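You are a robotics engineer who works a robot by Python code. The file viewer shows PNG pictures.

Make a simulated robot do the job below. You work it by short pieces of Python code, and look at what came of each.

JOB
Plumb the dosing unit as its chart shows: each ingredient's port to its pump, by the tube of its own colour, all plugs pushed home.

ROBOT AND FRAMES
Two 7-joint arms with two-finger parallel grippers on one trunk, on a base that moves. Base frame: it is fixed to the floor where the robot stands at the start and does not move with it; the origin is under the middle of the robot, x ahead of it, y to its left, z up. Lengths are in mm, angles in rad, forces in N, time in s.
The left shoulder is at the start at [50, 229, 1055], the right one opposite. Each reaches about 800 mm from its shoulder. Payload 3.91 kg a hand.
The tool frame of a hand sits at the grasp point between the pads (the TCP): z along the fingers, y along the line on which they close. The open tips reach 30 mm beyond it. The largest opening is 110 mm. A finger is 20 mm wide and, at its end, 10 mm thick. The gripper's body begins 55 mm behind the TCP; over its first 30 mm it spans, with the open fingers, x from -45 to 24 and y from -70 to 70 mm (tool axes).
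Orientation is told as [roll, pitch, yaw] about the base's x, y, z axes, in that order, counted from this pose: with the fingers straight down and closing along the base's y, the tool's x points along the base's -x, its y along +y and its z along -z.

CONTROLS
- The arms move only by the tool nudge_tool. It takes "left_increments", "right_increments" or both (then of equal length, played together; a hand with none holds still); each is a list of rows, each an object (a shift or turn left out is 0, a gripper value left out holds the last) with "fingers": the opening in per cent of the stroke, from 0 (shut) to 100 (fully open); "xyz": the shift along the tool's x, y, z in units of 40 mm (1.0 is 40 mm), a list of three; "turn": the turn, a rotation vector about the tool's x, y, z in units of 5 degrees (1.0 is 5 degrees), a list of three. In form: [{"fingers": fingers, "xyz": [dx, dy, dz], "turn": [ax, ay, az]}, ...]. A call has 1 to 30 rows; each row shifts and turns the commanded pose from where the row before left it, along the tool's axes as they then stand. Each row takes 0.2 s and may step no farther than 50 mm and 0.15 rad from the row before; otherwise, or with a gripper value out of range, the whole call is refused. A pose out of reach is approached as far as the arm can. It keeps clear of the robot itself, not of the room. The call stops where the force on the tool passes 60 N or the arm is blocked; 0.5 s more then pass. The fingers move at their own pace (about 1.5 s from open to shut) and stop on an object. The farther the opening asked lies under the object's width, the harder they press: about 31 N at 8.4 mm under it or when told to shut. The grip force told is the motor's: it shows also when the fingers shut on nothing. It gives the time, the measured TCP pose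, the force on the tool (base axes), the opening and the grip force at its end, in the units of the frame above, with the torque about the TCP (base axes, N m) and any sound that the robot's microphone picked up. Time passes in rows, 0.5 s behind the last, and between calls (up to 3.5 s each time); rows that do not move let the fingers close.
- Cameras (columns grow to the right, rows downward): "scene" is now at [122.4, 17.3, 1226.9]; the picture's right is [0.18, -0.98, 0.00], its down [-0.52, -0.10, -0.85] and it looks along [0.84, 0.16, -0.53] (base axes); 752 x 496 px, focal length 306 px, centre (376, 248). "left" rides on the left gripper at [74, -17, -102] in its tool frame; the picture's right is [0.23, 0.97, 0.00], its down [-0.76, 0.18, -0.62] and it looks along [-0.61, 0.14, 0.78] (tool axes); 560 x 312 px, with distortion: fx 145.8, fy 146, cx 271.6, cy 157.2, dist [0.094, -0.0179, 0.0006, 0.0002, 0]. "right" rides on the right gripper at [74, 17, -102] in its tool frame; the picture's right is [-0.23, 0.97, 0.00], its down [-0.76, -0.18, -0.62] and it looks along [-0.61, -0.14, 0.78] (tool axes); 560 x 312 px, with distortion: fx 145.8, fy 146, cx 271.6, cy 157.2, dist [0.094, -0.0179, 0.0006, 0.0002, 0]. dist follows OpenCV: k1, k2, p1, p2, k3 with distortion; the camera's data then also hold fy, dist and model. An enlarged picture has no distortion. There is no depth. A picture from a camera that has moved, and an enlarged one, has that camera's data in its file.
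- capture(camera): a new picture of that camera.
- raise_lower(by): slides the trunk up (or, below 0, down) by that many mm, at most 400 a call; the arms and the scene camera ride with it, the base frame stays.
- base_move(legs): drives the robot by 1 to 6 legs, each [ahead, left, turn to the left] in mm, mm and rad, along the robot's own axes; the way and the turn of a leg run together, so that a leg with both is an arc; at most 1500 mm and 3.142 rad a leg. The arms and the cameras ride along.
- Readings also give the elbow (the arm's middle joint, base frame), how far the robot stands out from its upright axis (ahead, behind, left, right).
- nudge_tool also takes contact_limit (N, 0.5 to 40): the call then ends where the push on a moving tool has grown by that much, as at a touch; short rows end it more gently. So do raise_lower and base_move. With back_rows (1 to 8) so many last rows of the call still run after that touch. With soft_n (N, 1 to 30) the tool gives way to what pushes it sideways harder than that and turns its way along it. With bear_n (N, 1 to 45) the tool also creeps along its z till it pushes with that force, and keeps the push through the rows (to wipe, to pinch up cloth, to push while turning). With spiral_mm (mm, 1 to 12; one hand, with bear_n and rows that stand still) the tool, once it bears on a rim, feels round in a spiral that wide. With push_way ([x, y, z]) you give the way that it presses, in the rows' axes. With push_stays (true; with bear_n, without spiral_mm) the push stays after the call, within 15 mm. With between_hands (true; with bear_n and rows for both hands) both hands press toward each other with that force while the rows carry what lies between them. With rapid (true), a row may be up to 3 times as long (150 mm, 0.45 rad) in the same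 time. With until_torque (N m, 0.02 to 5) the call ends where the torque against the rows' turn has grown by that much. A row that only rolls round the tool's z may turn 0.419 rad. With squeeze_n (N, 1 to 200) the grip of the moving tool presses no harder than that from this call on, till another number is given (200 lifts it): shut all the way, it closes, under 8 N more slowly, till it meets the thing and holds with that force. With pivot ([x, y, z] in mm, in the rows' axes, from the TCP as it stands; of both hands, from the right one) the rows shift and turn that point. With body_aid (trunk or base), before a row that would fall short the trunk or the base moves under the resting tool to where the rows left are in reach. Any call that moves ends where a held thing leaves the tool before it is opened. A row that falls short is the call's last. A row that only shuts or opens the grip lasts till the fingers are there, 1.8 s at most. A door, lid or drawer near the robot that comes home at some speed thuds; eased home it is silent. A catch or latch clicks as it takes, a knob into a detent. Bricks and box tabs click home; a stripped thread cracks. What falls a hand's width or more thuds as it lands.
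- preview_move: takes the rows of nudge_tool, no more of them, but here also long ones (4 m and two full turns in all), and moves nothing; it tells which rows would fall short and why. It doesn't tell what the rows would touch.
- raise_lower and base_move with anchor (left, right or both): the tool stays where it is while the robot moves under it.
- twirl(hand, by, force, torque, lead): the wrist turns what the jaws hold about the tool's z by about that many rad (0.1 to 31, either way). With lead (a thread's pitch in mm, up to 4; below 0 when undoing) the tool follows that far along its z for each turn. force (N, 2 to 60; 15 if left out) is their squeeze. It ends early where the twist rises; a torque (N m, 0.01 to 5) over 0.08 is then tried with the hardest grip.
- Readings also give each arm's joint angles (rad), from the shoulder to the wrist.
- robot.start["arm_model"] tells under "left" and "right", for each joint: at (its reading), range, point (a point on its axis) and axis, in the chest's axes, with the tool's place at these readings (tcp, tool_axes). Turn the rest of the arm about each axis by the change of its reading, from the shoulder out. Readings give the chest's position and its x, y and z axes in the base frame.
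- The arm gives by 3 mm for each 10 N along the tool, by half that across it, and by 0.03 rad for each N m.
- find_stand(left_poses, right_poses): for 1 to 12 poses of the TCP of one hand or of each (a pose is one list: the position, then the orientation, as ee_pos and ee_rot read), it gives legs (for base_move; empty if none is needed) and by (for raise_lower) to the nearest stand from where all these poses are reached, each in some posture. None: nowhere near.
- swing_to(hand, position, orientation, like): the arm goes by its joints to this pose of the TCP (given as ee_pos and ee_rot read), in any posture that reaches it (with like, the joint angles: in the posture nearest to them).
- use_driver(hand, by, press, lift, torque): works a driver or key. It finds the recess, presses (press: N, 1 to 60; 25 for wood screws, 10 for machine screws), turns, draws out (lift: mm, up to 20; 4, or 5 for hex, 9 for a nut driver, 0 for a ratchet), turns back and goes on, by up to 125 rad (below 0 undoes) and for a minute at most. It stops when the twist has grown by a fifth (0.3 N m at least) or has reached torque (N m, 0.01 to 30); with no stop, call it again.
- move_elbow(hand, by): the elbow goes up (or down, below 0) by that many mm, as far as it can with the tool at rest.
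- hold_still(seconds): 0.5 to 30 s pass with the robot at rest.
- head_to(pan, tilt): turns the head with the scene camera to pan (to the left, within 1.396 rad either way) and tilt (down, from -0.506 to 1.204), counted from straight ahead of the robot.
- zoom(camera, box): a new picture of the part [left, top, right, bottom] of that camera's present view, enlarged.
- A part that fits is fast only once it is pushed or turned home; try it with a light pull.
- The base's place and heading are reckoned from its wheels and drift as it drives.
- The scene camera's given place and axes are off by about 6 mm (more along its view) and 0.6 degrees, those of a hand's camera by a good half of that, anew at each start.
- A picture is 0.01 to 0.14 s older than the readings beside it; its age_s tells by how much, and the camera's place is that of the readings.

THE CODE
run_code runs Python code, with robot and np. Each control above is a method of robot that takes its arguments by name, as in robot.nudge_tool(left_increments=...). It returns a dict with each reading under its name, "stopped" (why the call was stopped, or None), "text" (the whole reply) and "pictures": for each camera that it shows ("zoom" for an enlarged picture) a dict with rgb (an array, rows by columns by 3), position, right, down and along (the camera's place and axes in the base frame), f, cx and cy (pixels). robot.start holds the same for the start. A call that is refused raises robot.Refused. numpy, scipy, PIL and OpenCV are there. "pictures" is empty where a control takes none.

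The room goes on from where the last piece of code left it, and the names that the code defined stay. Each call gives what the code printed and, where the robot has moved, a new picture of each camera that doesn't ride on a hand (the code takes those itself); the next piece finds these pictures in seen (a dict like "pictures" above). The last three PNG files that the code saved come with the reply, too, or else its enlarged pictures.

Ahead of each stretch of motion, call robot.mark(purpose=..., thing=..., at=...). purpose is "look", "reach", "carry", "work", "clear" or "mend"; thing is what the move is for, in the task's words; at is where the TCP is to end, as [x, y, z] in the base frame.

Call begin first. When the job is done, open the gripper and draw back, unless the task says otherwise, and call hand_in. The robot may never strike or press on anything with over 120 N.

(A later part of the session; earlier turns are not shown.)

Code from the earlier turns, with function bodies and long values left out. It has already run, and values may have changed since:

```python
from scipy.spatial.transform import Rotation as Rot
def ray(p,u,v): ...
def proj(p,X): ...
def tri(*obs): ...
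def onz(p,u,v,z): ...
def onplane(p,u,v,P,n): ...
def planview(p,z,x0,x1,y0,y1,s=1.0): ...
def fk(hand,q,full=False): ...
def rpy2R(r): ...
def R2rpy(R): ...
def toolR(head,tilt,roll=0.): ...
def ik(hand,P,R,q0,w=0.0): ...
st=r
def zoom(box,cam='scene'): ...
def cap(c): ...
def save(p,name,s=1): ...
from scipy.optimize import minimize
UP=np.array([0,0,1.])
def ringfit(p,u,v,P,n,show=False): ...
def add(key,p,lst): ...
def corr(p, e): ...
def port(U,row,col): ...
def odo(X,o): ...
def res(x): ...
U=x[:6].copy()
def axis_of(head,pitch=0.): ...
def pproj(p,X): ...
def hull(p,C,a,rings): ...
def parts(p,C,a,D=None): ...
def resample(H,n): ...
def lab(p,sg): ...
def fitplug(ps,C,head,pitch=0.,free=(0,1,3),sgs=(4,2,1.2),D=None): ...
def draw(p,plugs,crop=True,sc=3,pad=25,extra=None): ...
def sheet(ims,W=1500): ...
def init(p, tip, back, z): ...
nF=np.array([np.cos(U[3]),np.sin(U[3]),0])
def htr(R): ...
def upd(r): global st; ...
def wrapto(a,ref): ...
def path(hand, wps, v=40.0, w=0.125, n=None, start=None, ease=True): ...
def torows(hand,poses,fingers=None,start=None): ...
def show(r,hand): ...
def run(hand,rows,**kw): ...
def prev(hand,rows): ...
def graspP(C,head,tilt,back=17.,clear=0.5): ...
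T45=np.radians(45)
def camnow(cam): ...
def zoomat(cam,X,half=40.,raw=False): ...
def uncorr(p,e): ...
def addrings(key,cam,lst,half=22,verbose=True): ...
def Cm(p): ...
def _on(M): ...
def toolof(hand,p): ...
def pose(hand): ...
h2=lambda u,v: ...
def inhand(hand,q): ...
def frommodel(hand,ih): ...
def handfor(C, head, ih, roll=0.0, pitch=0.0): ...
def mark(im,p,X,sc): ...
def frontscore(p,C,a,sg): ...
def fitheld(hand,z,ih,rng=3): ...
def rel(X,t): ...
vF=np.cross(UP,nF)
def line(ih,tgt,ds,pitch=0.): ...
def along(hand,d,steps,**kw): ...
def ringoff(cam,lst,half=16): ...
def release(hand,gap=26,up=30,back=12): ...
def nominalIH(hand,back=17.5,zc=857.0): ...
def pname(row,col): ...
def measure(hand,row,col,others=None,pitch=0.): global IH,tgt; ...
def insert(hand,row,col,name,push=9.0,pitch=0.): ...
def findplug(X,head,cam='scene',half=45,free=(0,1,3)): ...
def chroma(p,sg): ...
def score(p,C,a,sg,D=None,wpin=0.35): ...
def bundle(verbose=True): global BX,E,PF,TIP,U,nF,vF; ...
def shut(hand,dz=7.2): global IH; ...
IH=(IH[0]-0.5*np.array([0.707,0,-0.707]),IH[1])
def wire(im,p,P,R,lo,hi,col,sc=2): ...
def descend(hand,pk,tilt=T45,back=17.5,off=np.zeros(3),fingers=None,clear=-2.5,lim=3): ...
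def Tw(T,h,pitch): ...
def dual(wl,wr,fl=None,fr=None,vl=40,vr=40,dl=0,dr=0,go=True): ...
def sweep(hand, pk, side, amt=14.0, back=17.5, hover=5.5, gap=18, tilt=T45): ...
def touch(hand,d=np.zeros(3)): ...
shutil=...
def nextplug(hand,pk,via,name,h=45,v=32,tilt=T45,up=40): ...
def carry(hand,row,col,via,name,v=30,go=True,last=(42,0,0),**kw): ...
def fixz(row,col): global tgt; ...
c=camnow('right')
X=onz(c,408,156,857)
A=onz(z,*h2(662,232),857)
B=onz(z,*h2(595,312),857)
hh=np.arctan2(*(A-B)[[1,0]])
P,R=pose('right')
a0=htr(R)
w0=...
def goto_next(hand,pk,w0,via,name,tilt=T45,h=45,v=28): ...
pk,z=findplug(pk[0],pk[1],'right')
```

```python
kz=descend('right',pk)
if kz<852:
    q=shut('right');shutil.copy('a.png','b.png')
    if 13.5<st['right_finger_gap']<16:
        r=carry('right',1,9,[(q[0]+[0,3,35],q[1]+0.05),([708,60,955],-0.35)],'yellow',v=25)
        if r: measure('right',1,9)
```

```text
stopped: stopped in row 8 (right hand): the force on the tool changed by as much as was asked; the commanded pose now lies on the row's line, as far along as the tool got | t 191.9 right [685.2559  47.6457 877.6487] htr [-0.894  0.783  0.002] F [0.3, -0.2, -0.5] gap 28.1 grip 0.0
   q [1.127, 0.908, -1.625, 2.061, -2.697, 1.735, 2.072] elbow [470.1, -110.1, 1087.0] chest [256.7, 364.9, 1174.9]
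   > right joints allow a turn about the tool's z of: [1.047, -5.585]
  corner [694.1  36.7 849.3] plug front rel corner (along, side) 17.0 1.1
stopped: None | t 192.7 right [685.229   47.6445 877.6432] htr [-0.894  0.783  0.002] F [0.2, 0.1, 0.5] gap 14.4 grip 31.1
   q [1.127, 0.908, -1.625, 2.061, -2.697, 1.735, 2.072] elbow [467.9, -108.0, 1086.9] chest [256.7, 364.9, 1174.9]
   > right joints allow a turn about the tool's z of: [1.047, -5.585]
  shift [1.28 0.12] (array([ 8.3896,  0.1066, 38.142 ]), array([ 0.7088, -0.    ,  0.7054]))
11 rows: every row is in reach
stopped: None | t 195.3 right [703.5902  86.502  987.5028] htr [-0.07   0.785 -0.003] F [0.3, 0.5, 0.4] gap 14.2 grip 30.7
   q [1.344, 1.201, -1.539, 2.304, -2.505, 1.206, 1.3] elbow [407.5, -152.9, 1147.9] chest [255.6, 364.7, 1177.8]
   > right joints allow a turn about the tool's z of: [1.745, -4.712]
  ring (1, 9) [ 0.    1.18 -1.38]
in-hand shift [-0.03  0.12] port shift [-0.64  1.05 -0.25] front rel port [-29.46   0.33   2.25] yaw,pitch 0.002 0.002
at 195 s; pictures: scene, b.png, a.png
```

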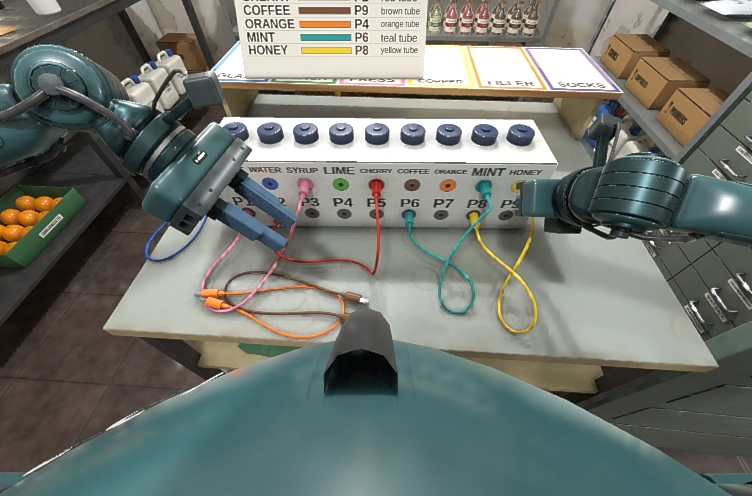

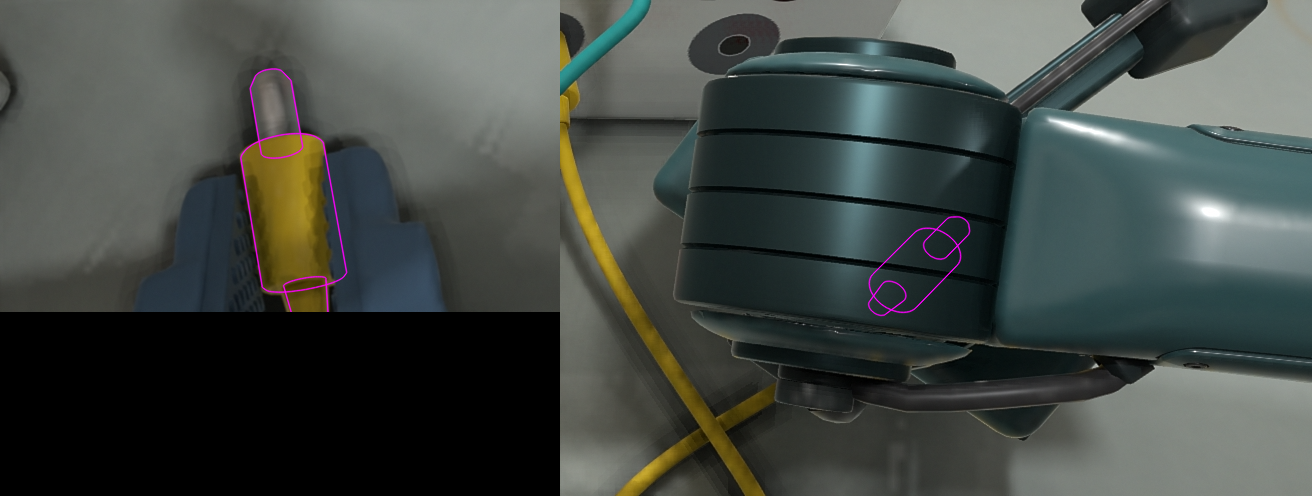

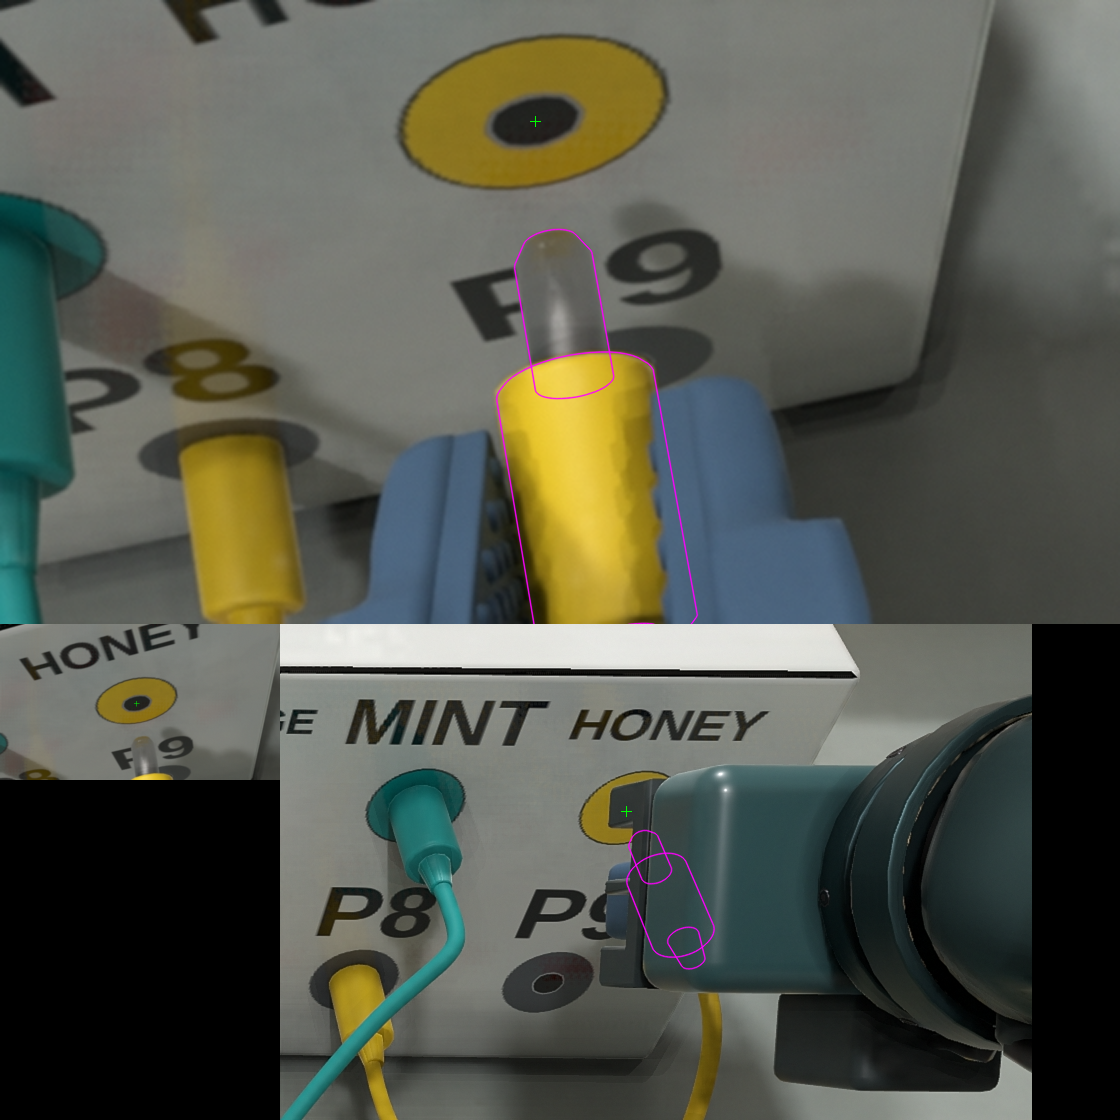

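```python
fixz(1,9);ok=insert('right',1,9,'yellow')
q=frommodel('right',IH);zl=zoomat('right',q[0],32)
zs=zoom([170,230,400,350]);zL=zoomat('left',[600,400,857],80)
save(sheet([draw(zl,[q],crop=False,sc=1),zs['rgb']]),'a.png');save(zL,'b.png',2)
```

```text
stopped: None | t 197.1 right [727.5207  83.442  983.6299] htr [-0.066  0.782  0.008] F [-3.8, 1.7, -0.1] gap 14.2 grip 31.2
   q [1.342, 1.162, -1.525, 2.215, -2.478, 1.164, 1.262] elbow [414.0, -147.8, 1145.0] chest [255.3, 364.9, 1177.8]
   > right joints allow a turn about the tool's z of: [1.92, -4.712]
  front rel port [-5.44 -0.63 -1.9 ]
stopped: None | t 198.4 right [733.8616  85.2391 984.7421] htr [-0.068  0.771  0.009] F [-20.8, 2.2, 0.1] gap 14.2 grip 30.9
   q [1.347, 1.141, -1.518, 2.175, -2.445, 1.159, 1.232] elbow [423.5, -147.8, 1146.2] chest [253.5, 366.0, 1177.6]
   > right joints allow a turn about the tool's z of: [1.92, -4.712]
   > heard: snap
  front rel port [ 0.52  1.6  -1.15] push -20.9
stopped: None | t 199.5 right [732.5641  83.7933 984.3863] htr [-0.065  0.787  0.006] F [6.6, 2.4, -1.9] gap 14.2 grip 31.4
   q [1.333, 1.155, -1.515, 2.199, -2.482, 1.154, 1.251] elbow [419.9, -148.4, 1145.2] chest [256.7, 364.9, 1177.4]
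   > right joints allow a turn about the tool's z of: [1.92, -4.712]
  front rel port [-0.33  0.09 -0.99] pull 6.4
at 200 s; pictures: scene, a.png, b.png
```

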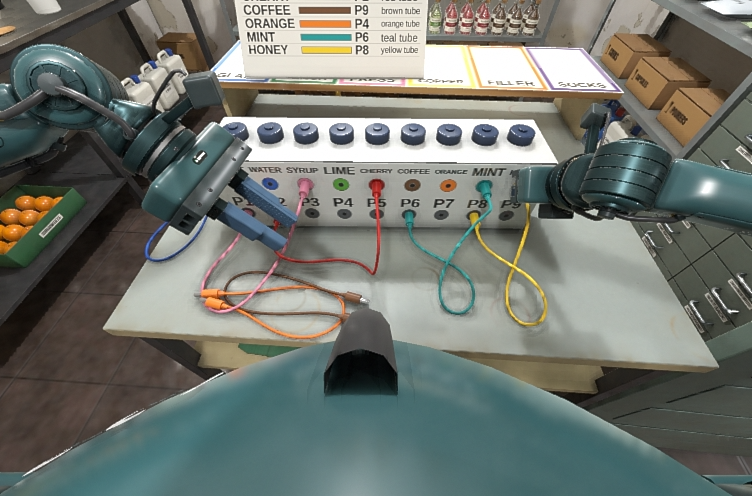

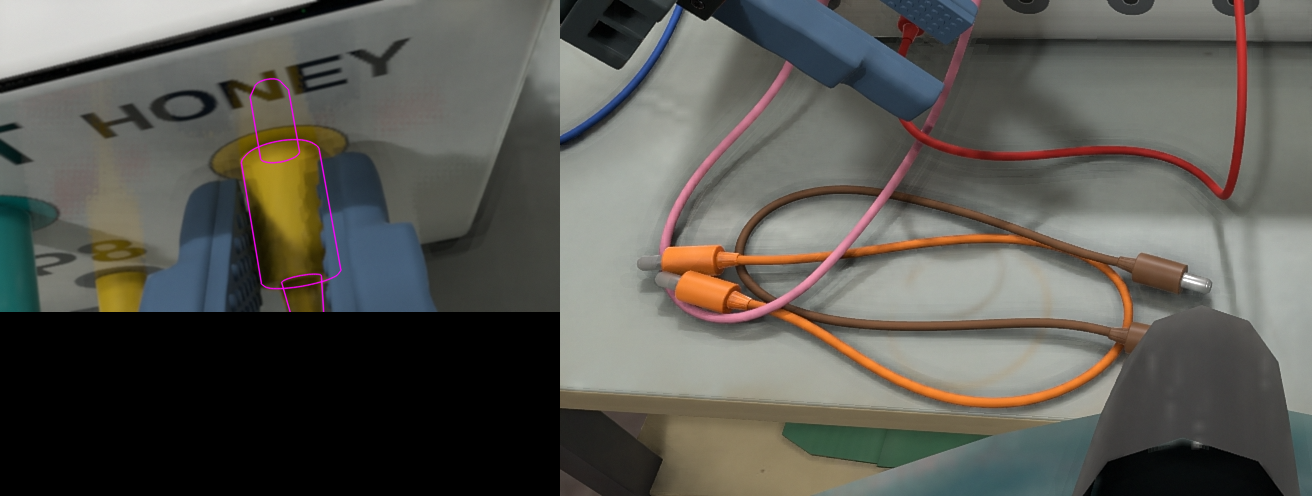

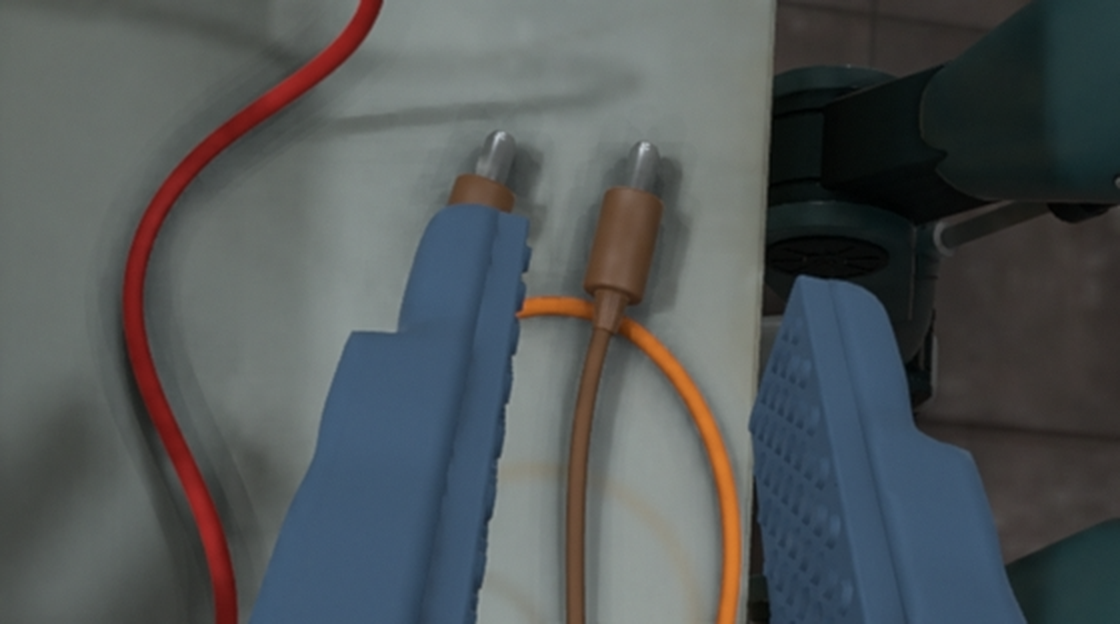

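```python
pk,z=findplug([616,371],-1.86);print(pk)
G=graspP(pk[0],pk[1],T45)
rows0,w0=release('right',up=45,back=14)
robot.mark(purpose='clear',thing='seated plug',at=[float(t) for t in w0[0]])
r=run('right',rows0)
PSI=np.radians(100)
def standP(C,psi,back=17.5,depth=8.0,lean=0.):
    R=toolR(psi-np.pi,-T45+lean);a=R@np.array([.7071,0,.7071]);n=R@np.array([.7071,0,-.7071])
    K=C-a*back-n*depth
    return K-R@np.array([-10,0,30.]),(psi-np.pi,-T45+lean,0.)
sp=standP(np.array([590,290,865.]),PSI);print(sp)
wl=[(G+[0,8,110],(pk[1],T45)),(G+[0,0,45],(pk[1],T45))]
wr=[w0,(np.array([660,90,1050.]),(-0.6,0.1)),(sp[0]+[20,-130,130],sp[1])]
ps=path('right',wr+[(sp[0]+[8,-50,0],sp[1]),sp]);prev('right',torows('right',ps))
q=np.array(st['right_joint angles'])
for P_,R_ in ps[::3]+ps[-1:]:
    q,e=ik('right',Rot.from_rotvec([0,0,0.0526]).apply(P_-[256.5,365,1177]),Rot.from_rotvec([0,0,0.0526]).as_matrix()@R_,q,0.01);print(q.round(2),round(e,3))
```

```text
(array([617.0133, 369.0542, 857.    ]), np.float64(-1.928624876962893), np.float64(0.0))
stopped: None | t 200.9 right [732.6253  83.8092 984.3988] htr [-0.065  0.787  0.006] F [-0.5, 0.1, 0.1] gap 28.4 grip 0.1
   q [1.332, 1.154, -1.515, 2.194, -2.482, 1.154, 1.25] elbow [420.8, -151.9, 1146.4] chest [256.6, 366.2, 1177.4]
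   > right joints allow a turn about the tool's z of: [1.92, -4.712]
(array([593.5223, 270.0238, 896.642 ]), (np.float64(-1.3962634015954636), np.float64(-0.7853981633974483), 0.0))
26 rows: every row is in reach
[ 1.37  1.17 -1.5   2.23 -2.43  1.19  1.24] 0.0
[ 1.51  1.13 -1.41  2.27 -2.09  1.5   1.29] 0.0
[ 1.56  1.04 -1.37  2.13 -1.78  1.7   1.43] 0.0
[ 1.56  1.02 -1.34  2.   -1.52  1.77  1.58] 0.0
[ 1.51  1.05 -1.32  1.9  -1.3   1.74  1.73] 0.0
[ 1.44  1.13 -1.3   1.88 -1.1   1.6   1.86] 0.0
[ 1.32  1.25 -1.3   1.95 -0.93  1.33  1.94] 0.0
[ 1.15  1.17 -1.41  2.01 -1.09  1.04  1.93] 0.0
[ 1.09  0.96 -1.5   2.03 -1.32  0.86  2.14] 0.0
[ 1.1   0.93 -1.51  2.04 -1.35  0.85  2.19] 0.0
at 201 s; pictures: scene, 813_zoom.png
```

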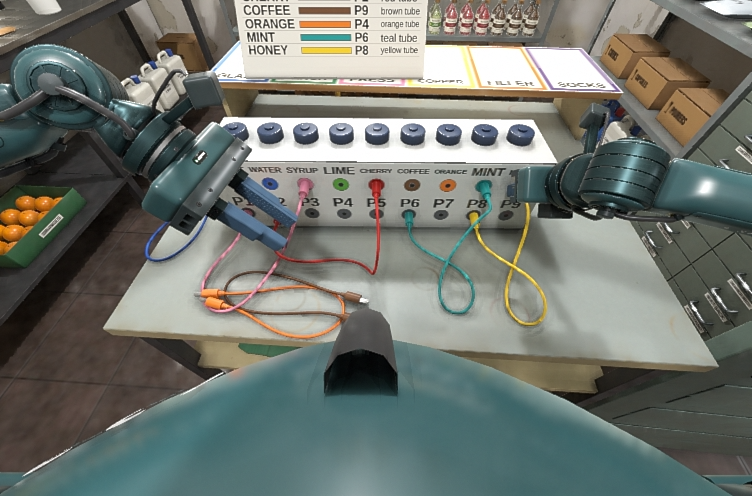

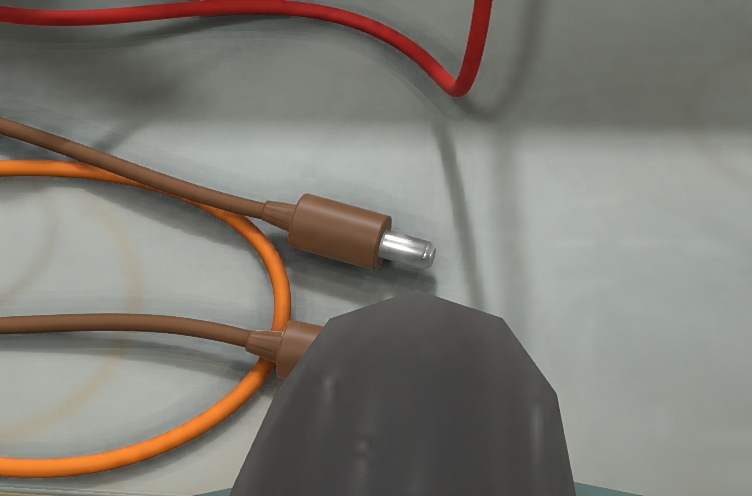

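```python
robot.mark(purpose='reach',thing='brown tube, first plug',at=[float(t) for t in G])
r=dual(wl,wr,vl=18,vr=36,dl=4)
pk,z=findplug(pk[0],pk[1],'left');print(pk)
save(draw(z,[pk],crop=False,sc=2),'a.png');save(cap('right'),'b.png',2)
```

```text
20 every row is in reach least distance 278
stopped: None | t 205.3 left [626.2766 399.7832 925.2415] htr [-1.926  0.787 -0.003] F [0.4, 0.1, 0.2] gap 28.1 grip 0.1
   q [1.134, 0.815, -1.428, 1.93, -1.278, 0.99, -0.981] elbow [535.0, 791.4, 1085.1] chest [257.2, 365.1, 1179.1]
   > left joints allow a turn about the tool's z of: [1.92, -4.887]
   > right joints allow a turn about the tool's z of: [1.047, -5.061]
stopped: None | t 205.3 right [ 613.6198  138.9844 1026.027 ] htr [-1.402 -0.781 -0.004] F [-0.3, 0.3, 0.5] gap 28.4 grip 0.1
   q [1.229, 1.257, -1.23, 1.995, -0.951, 1.276, 1.976] elbow [388.7, -161.4, 1149.2] chest [257.2, 365.1, 1179.1]
   > left joints allow a turn about the tool's z of: [1.92, -4.887]
   > right joints allow a turn about the tool's z of: [1.047, -5.061]
(array([616.8588, 368.9949, 857.    ]), np.float64(-1.9279291487612888), np.float64(0.0))
at 205 s; pictures: scene, a.png, b.png
```

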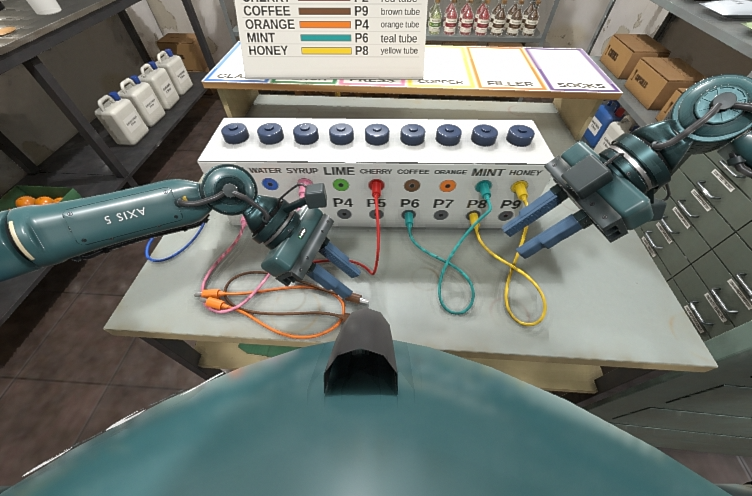

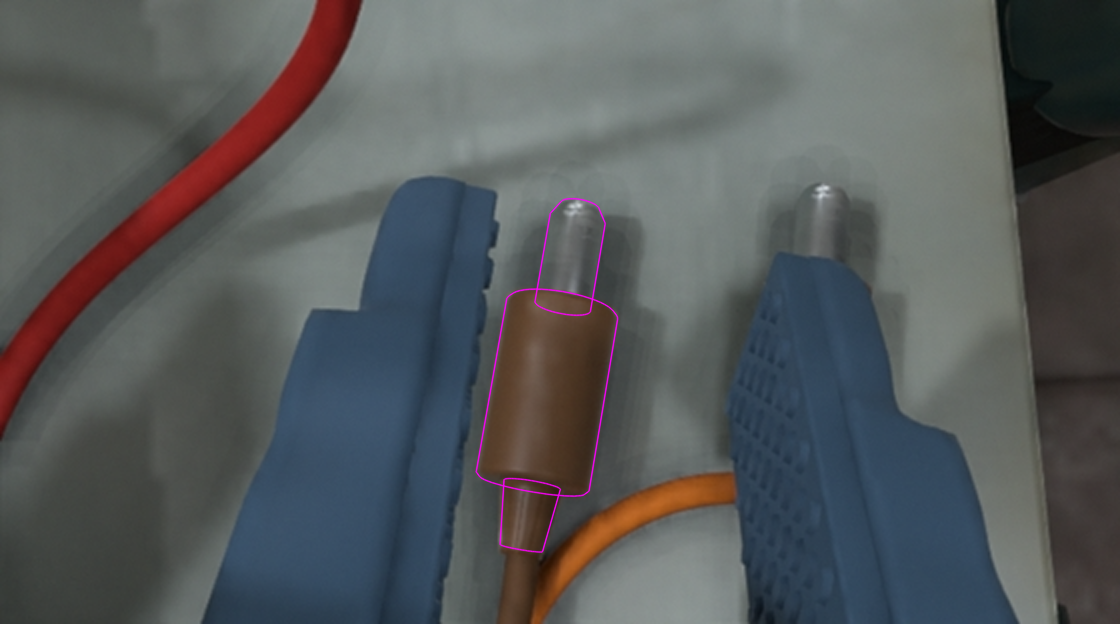

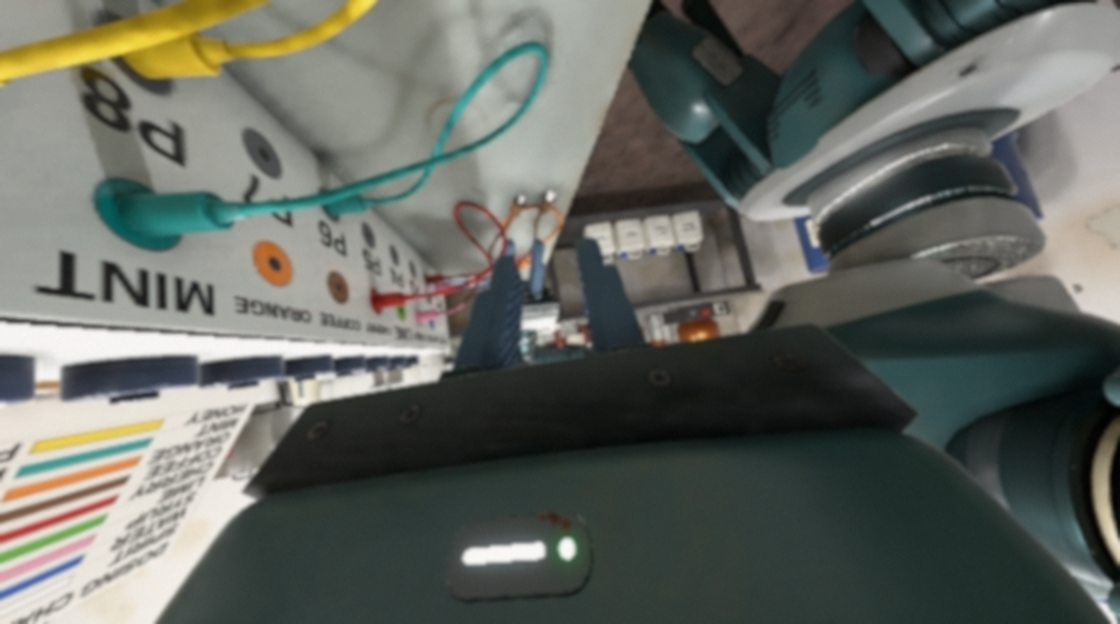

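```python
kz=descend('left',pk)
if kz<852:
    q=shut('left');shutil.copy('a.png','b.png')
    zref=zoomat('left',q[0],30);IHref=IH
    if 13.5<st['left_finger_gap']<16:
        wps=[handfor(q[0]+[5,-5,40],q[1],IH),Tw([635,390,1020],-1.8,0.2),Tw([630,335,1160],-1.65,0.4)]
        rows=torows('left',path('left',wps,v=22));p=prev('left',rows)
        robot.mark(purpose='carry',thing='brown tube plug to COFFEE',at=[float(k) for k in handfor(port(U,1,6),U[3],IH)[0]])
        if 'every row' in p['text']: r=run('left',rows)
        save(zoom([170,200,430,360]),'a.png')
```

```text
stopped: stopped in row 8 (left hand): the force on the tool changed by as much as was asked; the commanded pose now lies on the row's line, as far along as the tool got | t 208.4 left [629.5625 397.0773 877.8682] htr [-1.927  0.784  0.004] F [1.0, 0.4, 0.5] gap 28.0 grip 0.0
   q [1.063, 0.778, -1.475, 1.848, -1.316, 0.927, -1.072] elbow [533.4, 785.1, 1064.3] chest [257.3, 365.5, 1179.2]
   > left joints allow a turn about the tool's z of: [1.92, -5.061]
  corner [624.7 383.8 849.6] plug front rel corner (along, side) 16.6 2.2
stopped: None | t 209.1 left [629.4629 397.0909 877.8668] htr [-1.927  0.784  0.004] F [0.4, -0.3, 0.9] gap 14.3 grip 31.1
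   q [1.063, 0.778, -1.475, 1.848, -1.316, 0.927, -1.072] elbow [533.4, 785.1, 1064.3] chest [257.3, 365.5, 1179.2]
   > left joints allow a turn about the tool's z of: [1.92, -5.061]
  shift [-0.58  0.01] (array([ 7.066 , -0.0134, 36.8461]), array([ 0.7082, -0.    ,  0.706 ]))
17 rows: every row is in reach
stopped: None | t 213.0 left [ 625.8249  292.3729 1167.6043] htr [-1.65   1.185 -0.004] F [-0.7, -1.2, -0.3] gap 14.3 grip 30.9
   q [1.433, 0.653, -1.21, 2.054, -1.237, 0.714, -0.311] elbow [583.6, 755.5, 1151.2] chest [257.3, 365.4, 1179.5]
   > left joints allow a turn about the tool's z of: [2.793, -5.236]
at 213 s; pictures: scene, b.png, a.png
```

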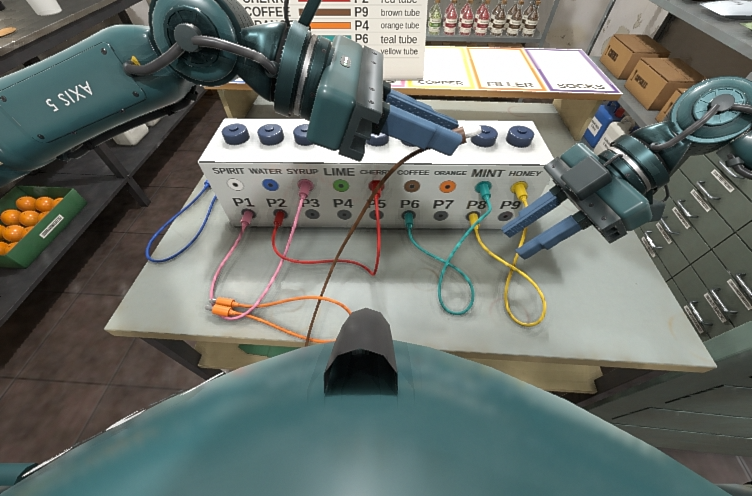

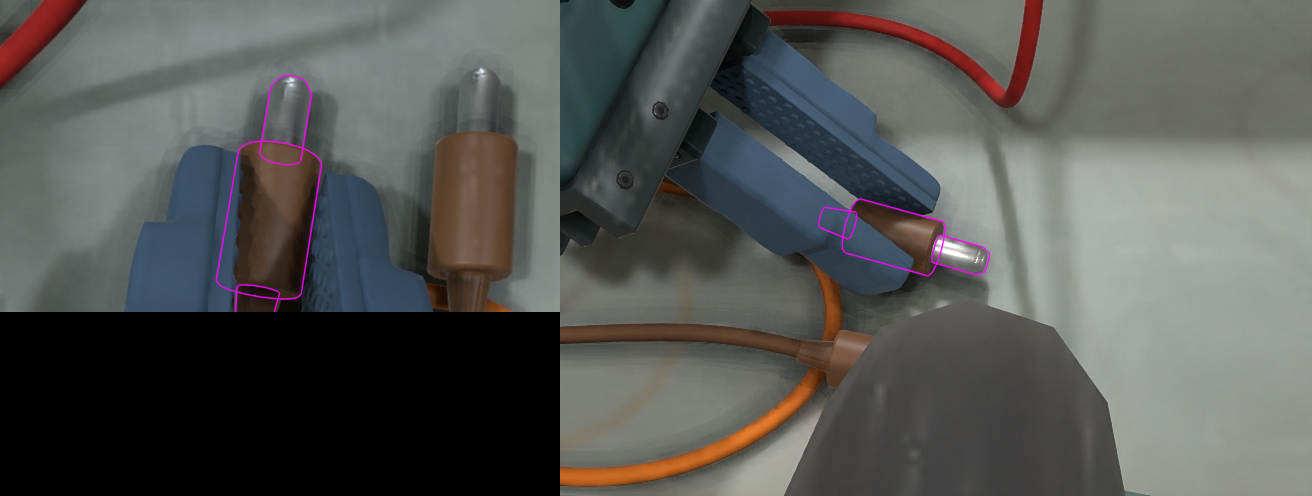

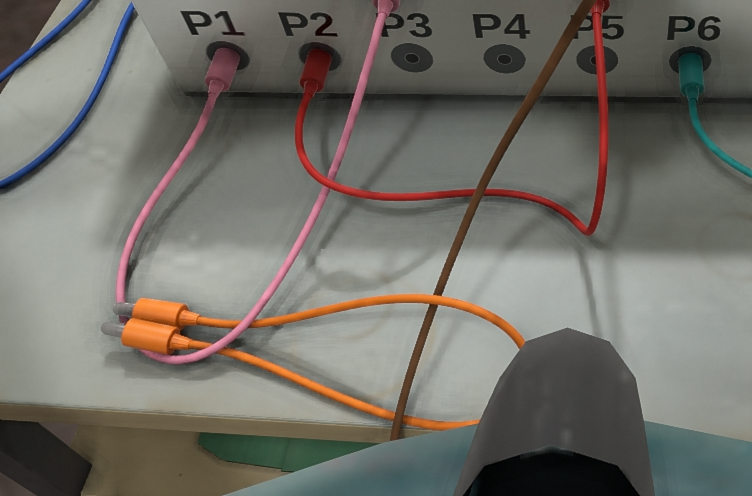

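```python
wps=[Tw([685,340,1205],-1.6,0.45),Tw([695,345,1300],-1.55,0.5)]
rows=torows('left',path('left',wps,v=16));p=prev('left',rows)
if 'every row' in p['text']: r=run('left',rows,contact_limit=6)
save(zoom([170,200,430,360]),'a.png');save(zoomat('right',[580,440,880],110),'b.png',2)
```

```text
13 rows: every row is in reach
stopped: None | t 222.6 left [ 696.6512  302.0879 1303.291 ] htr [-1.557  1.28   0.002] F [-0.2, 0.5, -0.2] gap 14.3 grip 31.2
   q [1.613, 0.552, -1.049, 1.723, -1.075, 0.866, -0.326] elbow [598.2, 722.4, 1205.0] chest [255.8, 365.5, 1183.1]
   > left joints allow a turn about the tool's z of: [2.793, -4.712]
at 223 s; pictures: scene, a.png, b.png
```

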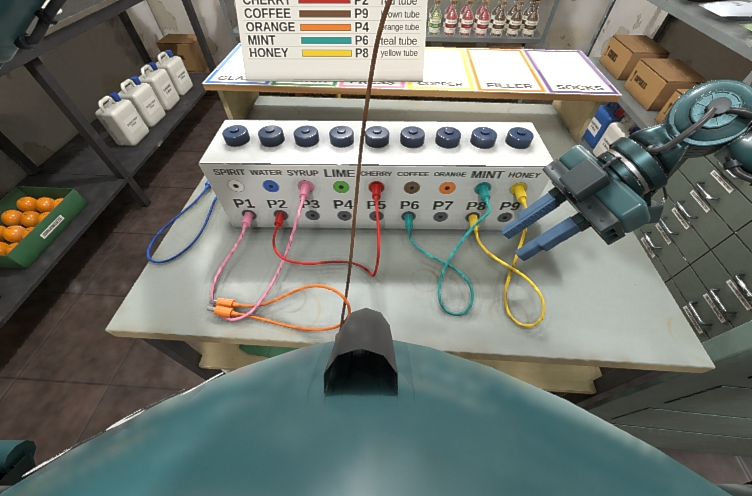

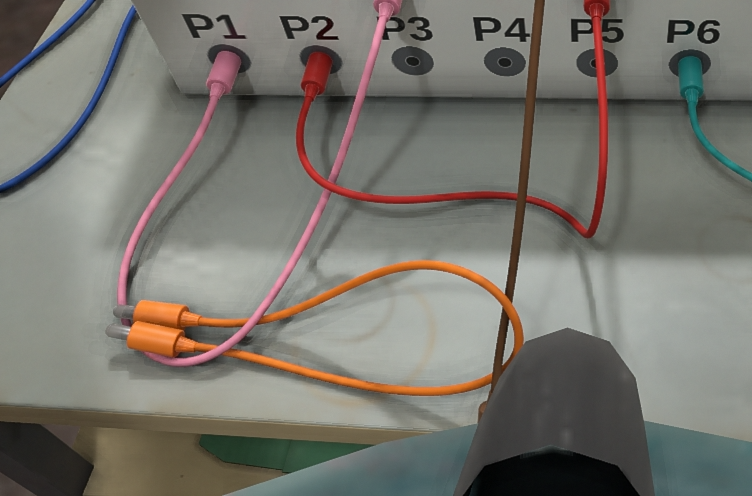

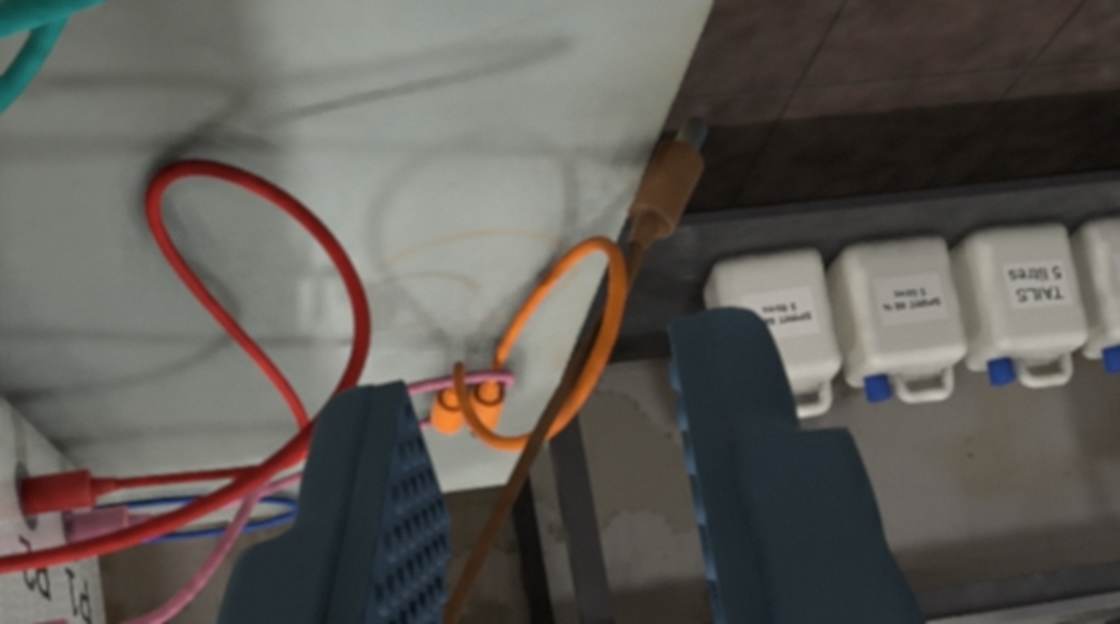

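```python
wps=[Tw([692,340,1332],-1.55,0.5),Tw([670,318,1345],-1.55,0.5),Tw([625,285,1349],-1.55,0.5)]
rows=torows('left',path('left',wps,v=12));p=prev('left',rows)
if 'every row' in p['text']: r=run('left',rows,contact_limit=6)
save(zoom([170,200,430,360]),'a.png');save(zoomat('right',[600,360,880],110),'b.png',2)
```

```text
13 rows: every row is in reach
stopped: None | t 227.9 left [ 625.5127  243.4006 1353.0569] htr [-1.548  1.289 -0.001] F [0.1, -0.3, -0.4] gap 14.3 grip 31.4
   q [1.847, 0.442, -1.143, 1.796, -1.182, 0.735, 0.014] elbow [597.9, 691.0, 1267.3] chest [256.5, 366.3, 1180.2]
   > left joints allow a turn about the tool's z of: [2.967, -4.712]
at 228 s; pictures: scene, a.png, b.png
```

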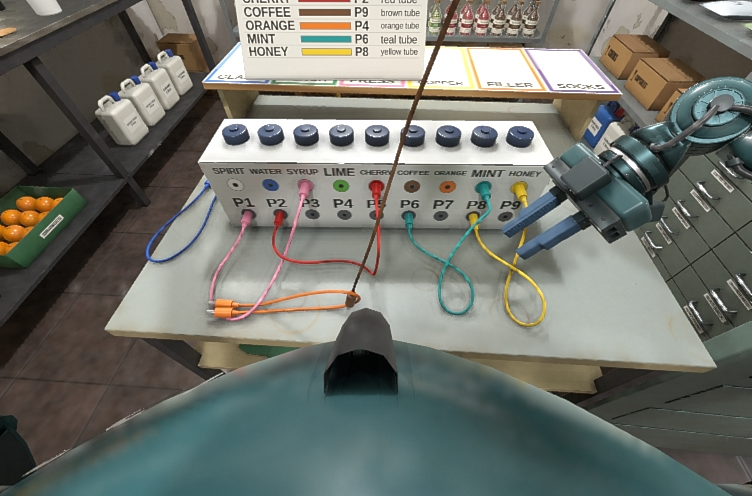

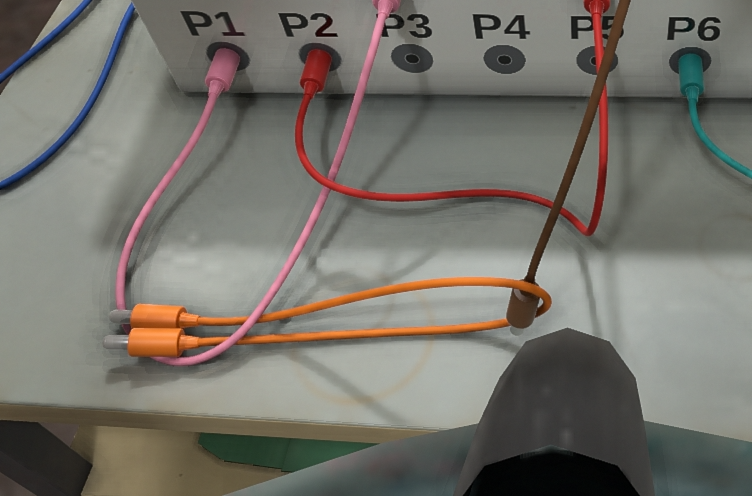

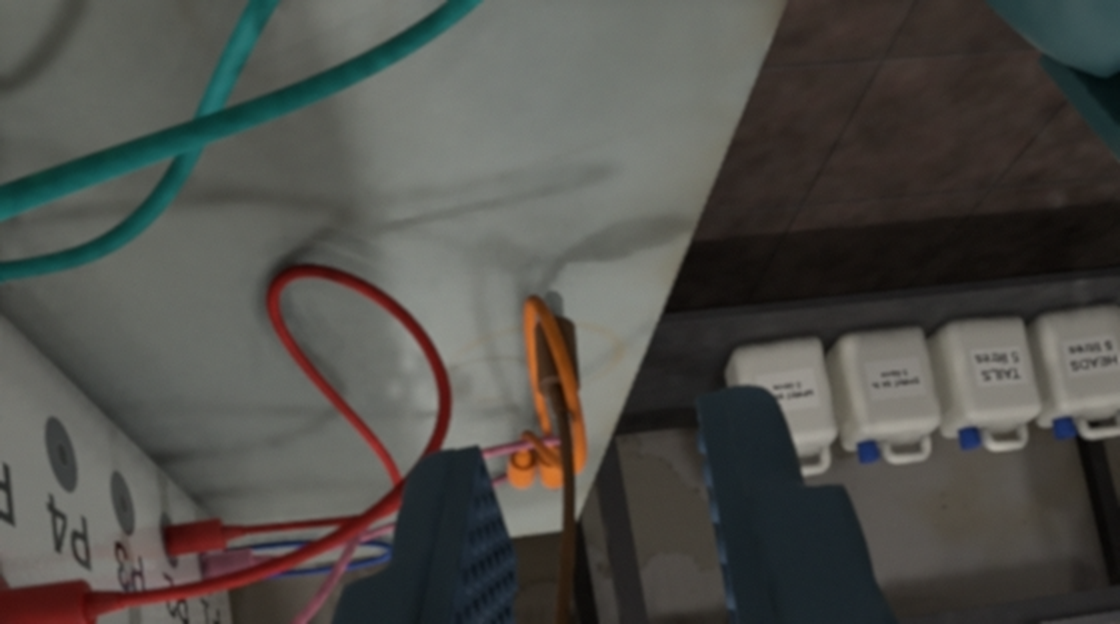

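```python
robot.mark(purpose='mend',thing='brown plug caught in the orange tube',at=[float(k) for k in Tw([635,345,1410],-1.55,0.5)[0]])
wps=[Tw([632,320,1375],-1.55,0.5),Tw([635,345,1410],-1.55,0.5)]
rows=torows('left',path('left',wps,v=12));p=prev('left',rows)
if 'every row' in p['text']: r=run('left',rows)
save(zoom([170,200,430,360]),'a.png');save(zoomat('right',[600,360,900],110),'b.png',2)
```

```text
10 rows: every row is in reach
stopped: None | t 230.3 left [ 634.8997  302.3723 1416.2461] htr [-1.548  1.281  0.001] F [0.6, 0.2, -0.5] gap 14.3 grip 31.5
   q [1.897, 0.508, -1.005, 1.672, -1.016, 0.946, -0.091] elbow [586.9, 711.0, 1277.9] chest [256.6, 366.5, 1180.2]
   > left joints allow a turn about the tool's z of: [2.967, -4.363]
at 231 s; pictures: scene, a.png, b.png
```

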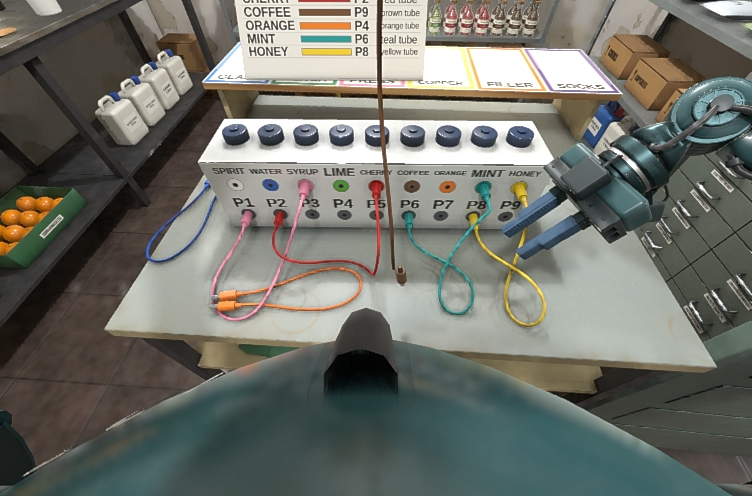

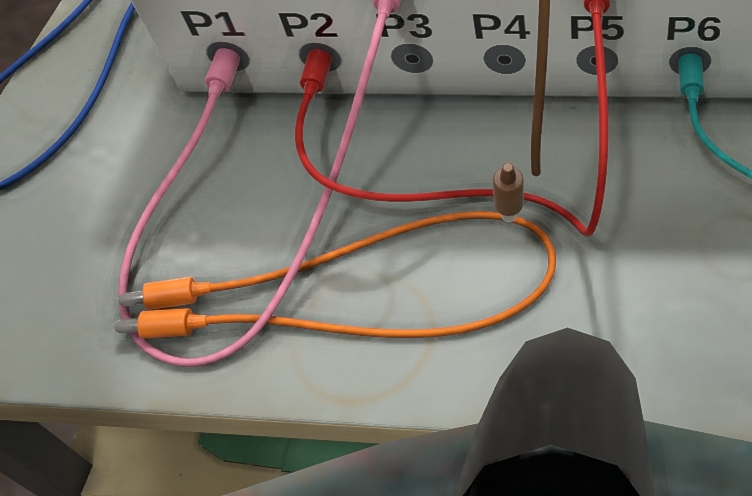

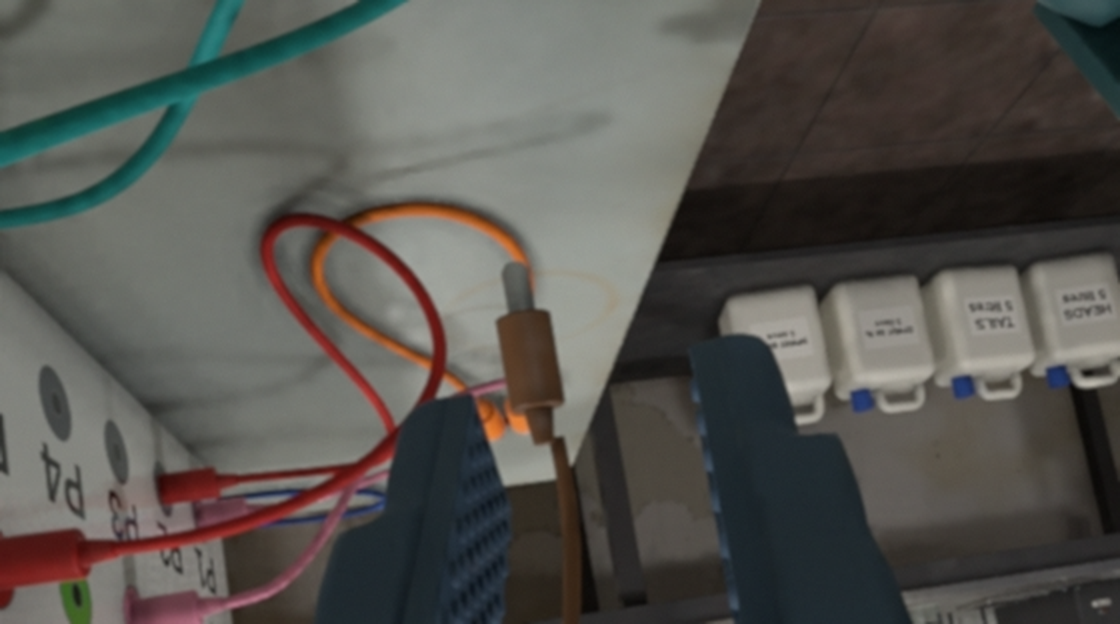

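```python
robot.mark(purpose='carry',thing='brown tube, loose plug to the right hand',at=[float(k) for k in Tw([595,278,1347],-1.55,0.5)[0]])
wps=[Tw([600,285,1372],-1.55,0.5),Tw([595,278,1354],-1.55,0.5)]
ps=path('left',wps,v=8);ps+=path('left',[Tw([595,278,1346],-1.55,0.5)],v=1.5,start=ps[-1],ease=False)
r=run('left',torows('left',ps))
zs=zoomat('scene',[595,278,880],70);zr=zoomat('right',[595,278,880],60)
save(sheet([zs['rgb'],zr['rgb']]),'a.png')
```

```text
stopped: None | t 235.8 left [ 595.7054  234.4332 1349.0213] htr [-1.547  1.283  0.002] F [0.4, -0.3, -0.2] gap 14.3 grip 31.0
   q [1.894, 0.436, -1.171, 1.878, -1.251, 0.689, 0.15] elbow [593.7, 690.9, 1280.7] chest [256.6, 366.4, 1180.2]
   > left joints allow a turn about the tool's z of: [3.142, -4.712]
at 236 s; pictures: scene, a.png
```

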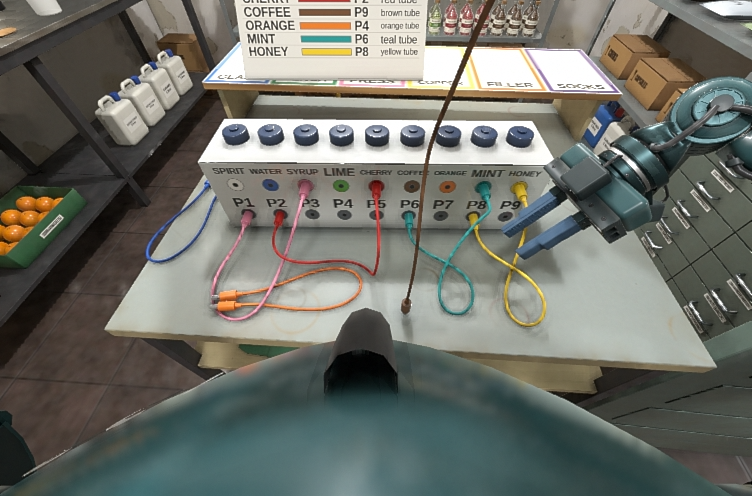

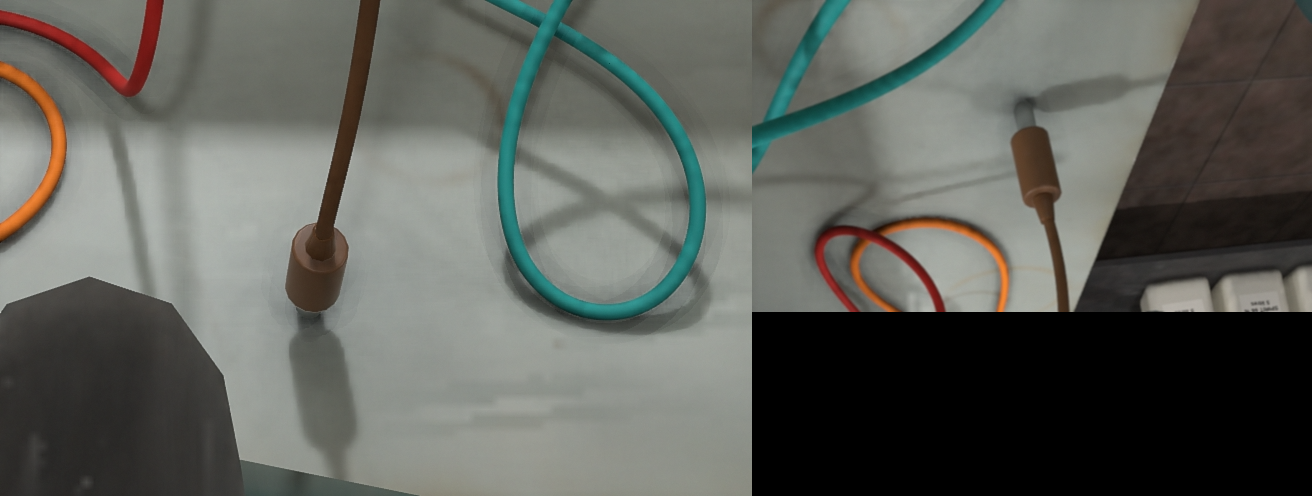

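```python
def fitax(ps,C,a,sgs=(4,2,1.2),fixz=False):
    a=np.array(a,float);e1=np.cross(a,[.3,1,.2]);e1/=np.linalg.norm(e1);e2=np.cross(a,e1);x=np.r_[C,0,0]
    A=lambda x:(lambda v:v/np.linalg.norm(v))(a+e1*x[3]/20+e2*x[4]/20)
    for sg in sgs:
        f=lambda x:-sum(score(p,x[:3],A(x),sg) for p in ps)
        x=minimize(f,x,method='Nelder-Mead',options=dict(initial_simplex=np.vstack([x,x+np.eye(5)*sg*.3]),xatol=.02,fatol=.02,maxfev=700)).x
    a=A(x);return x[:3],np.arctan2(a[1],a[0]),np.arcsin(a[2])
def standing(hand,X):
    zs=zoomat('scene',X+UP*10,40);zr=zoomat(hand,X+UP*10,36)
    q=fitax([zs,zr],X,[0,0,-1.],sgs=(6,3,1.3));print('standing',q[0],'axis',axis_of(q[1],q[2]))
    save(sheet([draw(zs,[q],crop=False,sc=1),draw(zr,[q],crop=False,sc=1)]),'a.png');return q
X0=onz(zs,310,315,851)+UP*14;print(X0,tri((zs,312,295),(zr,1029-752,135)))
qv=standing('right',X0)
```

```text
[589.7127 295.1823 865.    ] (array([591.8275, 295.5231, 861.6286]), [0.9, 0.9])
standing [593.0548 295.1635 863.5285] axis [ 0.0499  0.001  -0.9988]
at 236 s; pictures: a.png
```

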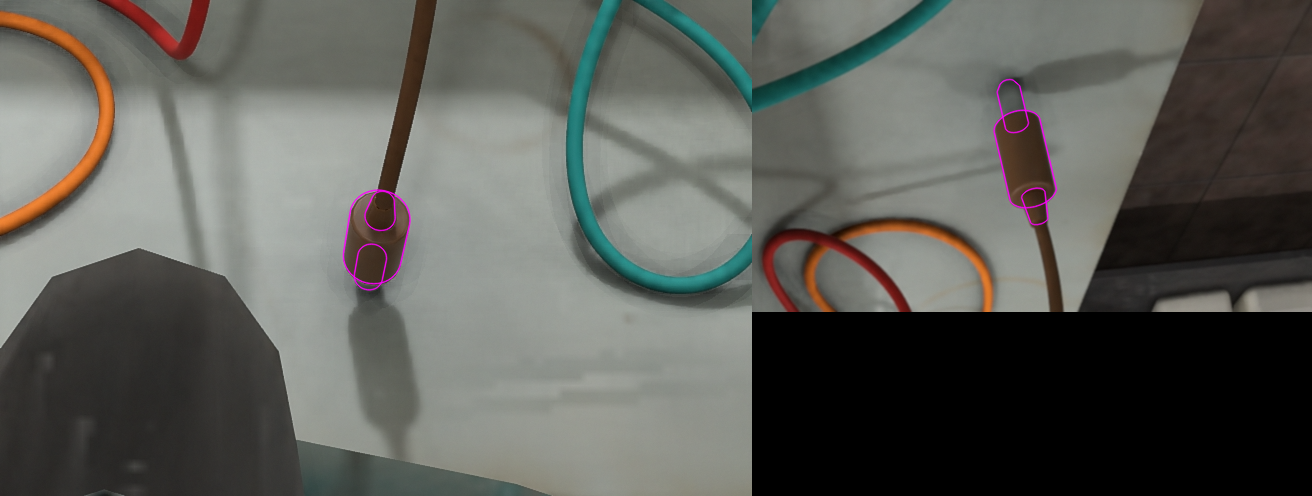

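```python
def standG(q,psi,back=17.5,depth=9.):
    a=axis_of(q[1],q[2]);h=axis_of(psi);lean=np.arcsin(a@h)   # tip leaning away from the hand
    P,an=standP(q[0],psi,back,depth,lean=0.)
    for sgn in (1,-1):
        P,an=standP(q[0],psi,back,depth,lean=sgn*lean)
        if abs((toolR(*an)@np.array([.7071,0,.7071]))@h-a@h)<1e-3+1e-2*abs(lean): return P,an
def pregrasp_standing(hand,q,psi,via=[],v=28):
    G,an=standG(q,psi);zt=toolR(*an)[:,2]
    rows=torows(hand,path(hand,via+[(G-zt*90,an),(G-zt*45,an)],v=v));p=prev(hand,rows)
    robot.mark(purpose='reach',thing='loose plug of the held tube',at=[float(t) for t in G])
    if 'every row' in p['text']: return run(hand,rows)
r=pregrasp_standing('right',qv,PSI)
qv=standing('right',qv[0])
```

```text
8 rows: every row is in reach
stopped: None | t 238.1 right [601.7086 246.1703 927.4662] htr [-1.396 -0.781  0.001] F [-0.4, -0.1, -0.3] gap 28.4 grip 0.1
   q [1.073, 0.995, -1.388, 2.046, -1.29, 0.962, 2.155] elbow [445.8, -124.7, 1095.6] chest [256.7, 366.4, 1180.2]
   > right joints allow a turn about the tool's z of: [0.873, -5.061]
standing [591.8201 295.5465 865.8614] axis [ 0.0458  0.0012 -0.9989]
at 238 s; pictures: scene, a.png
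```

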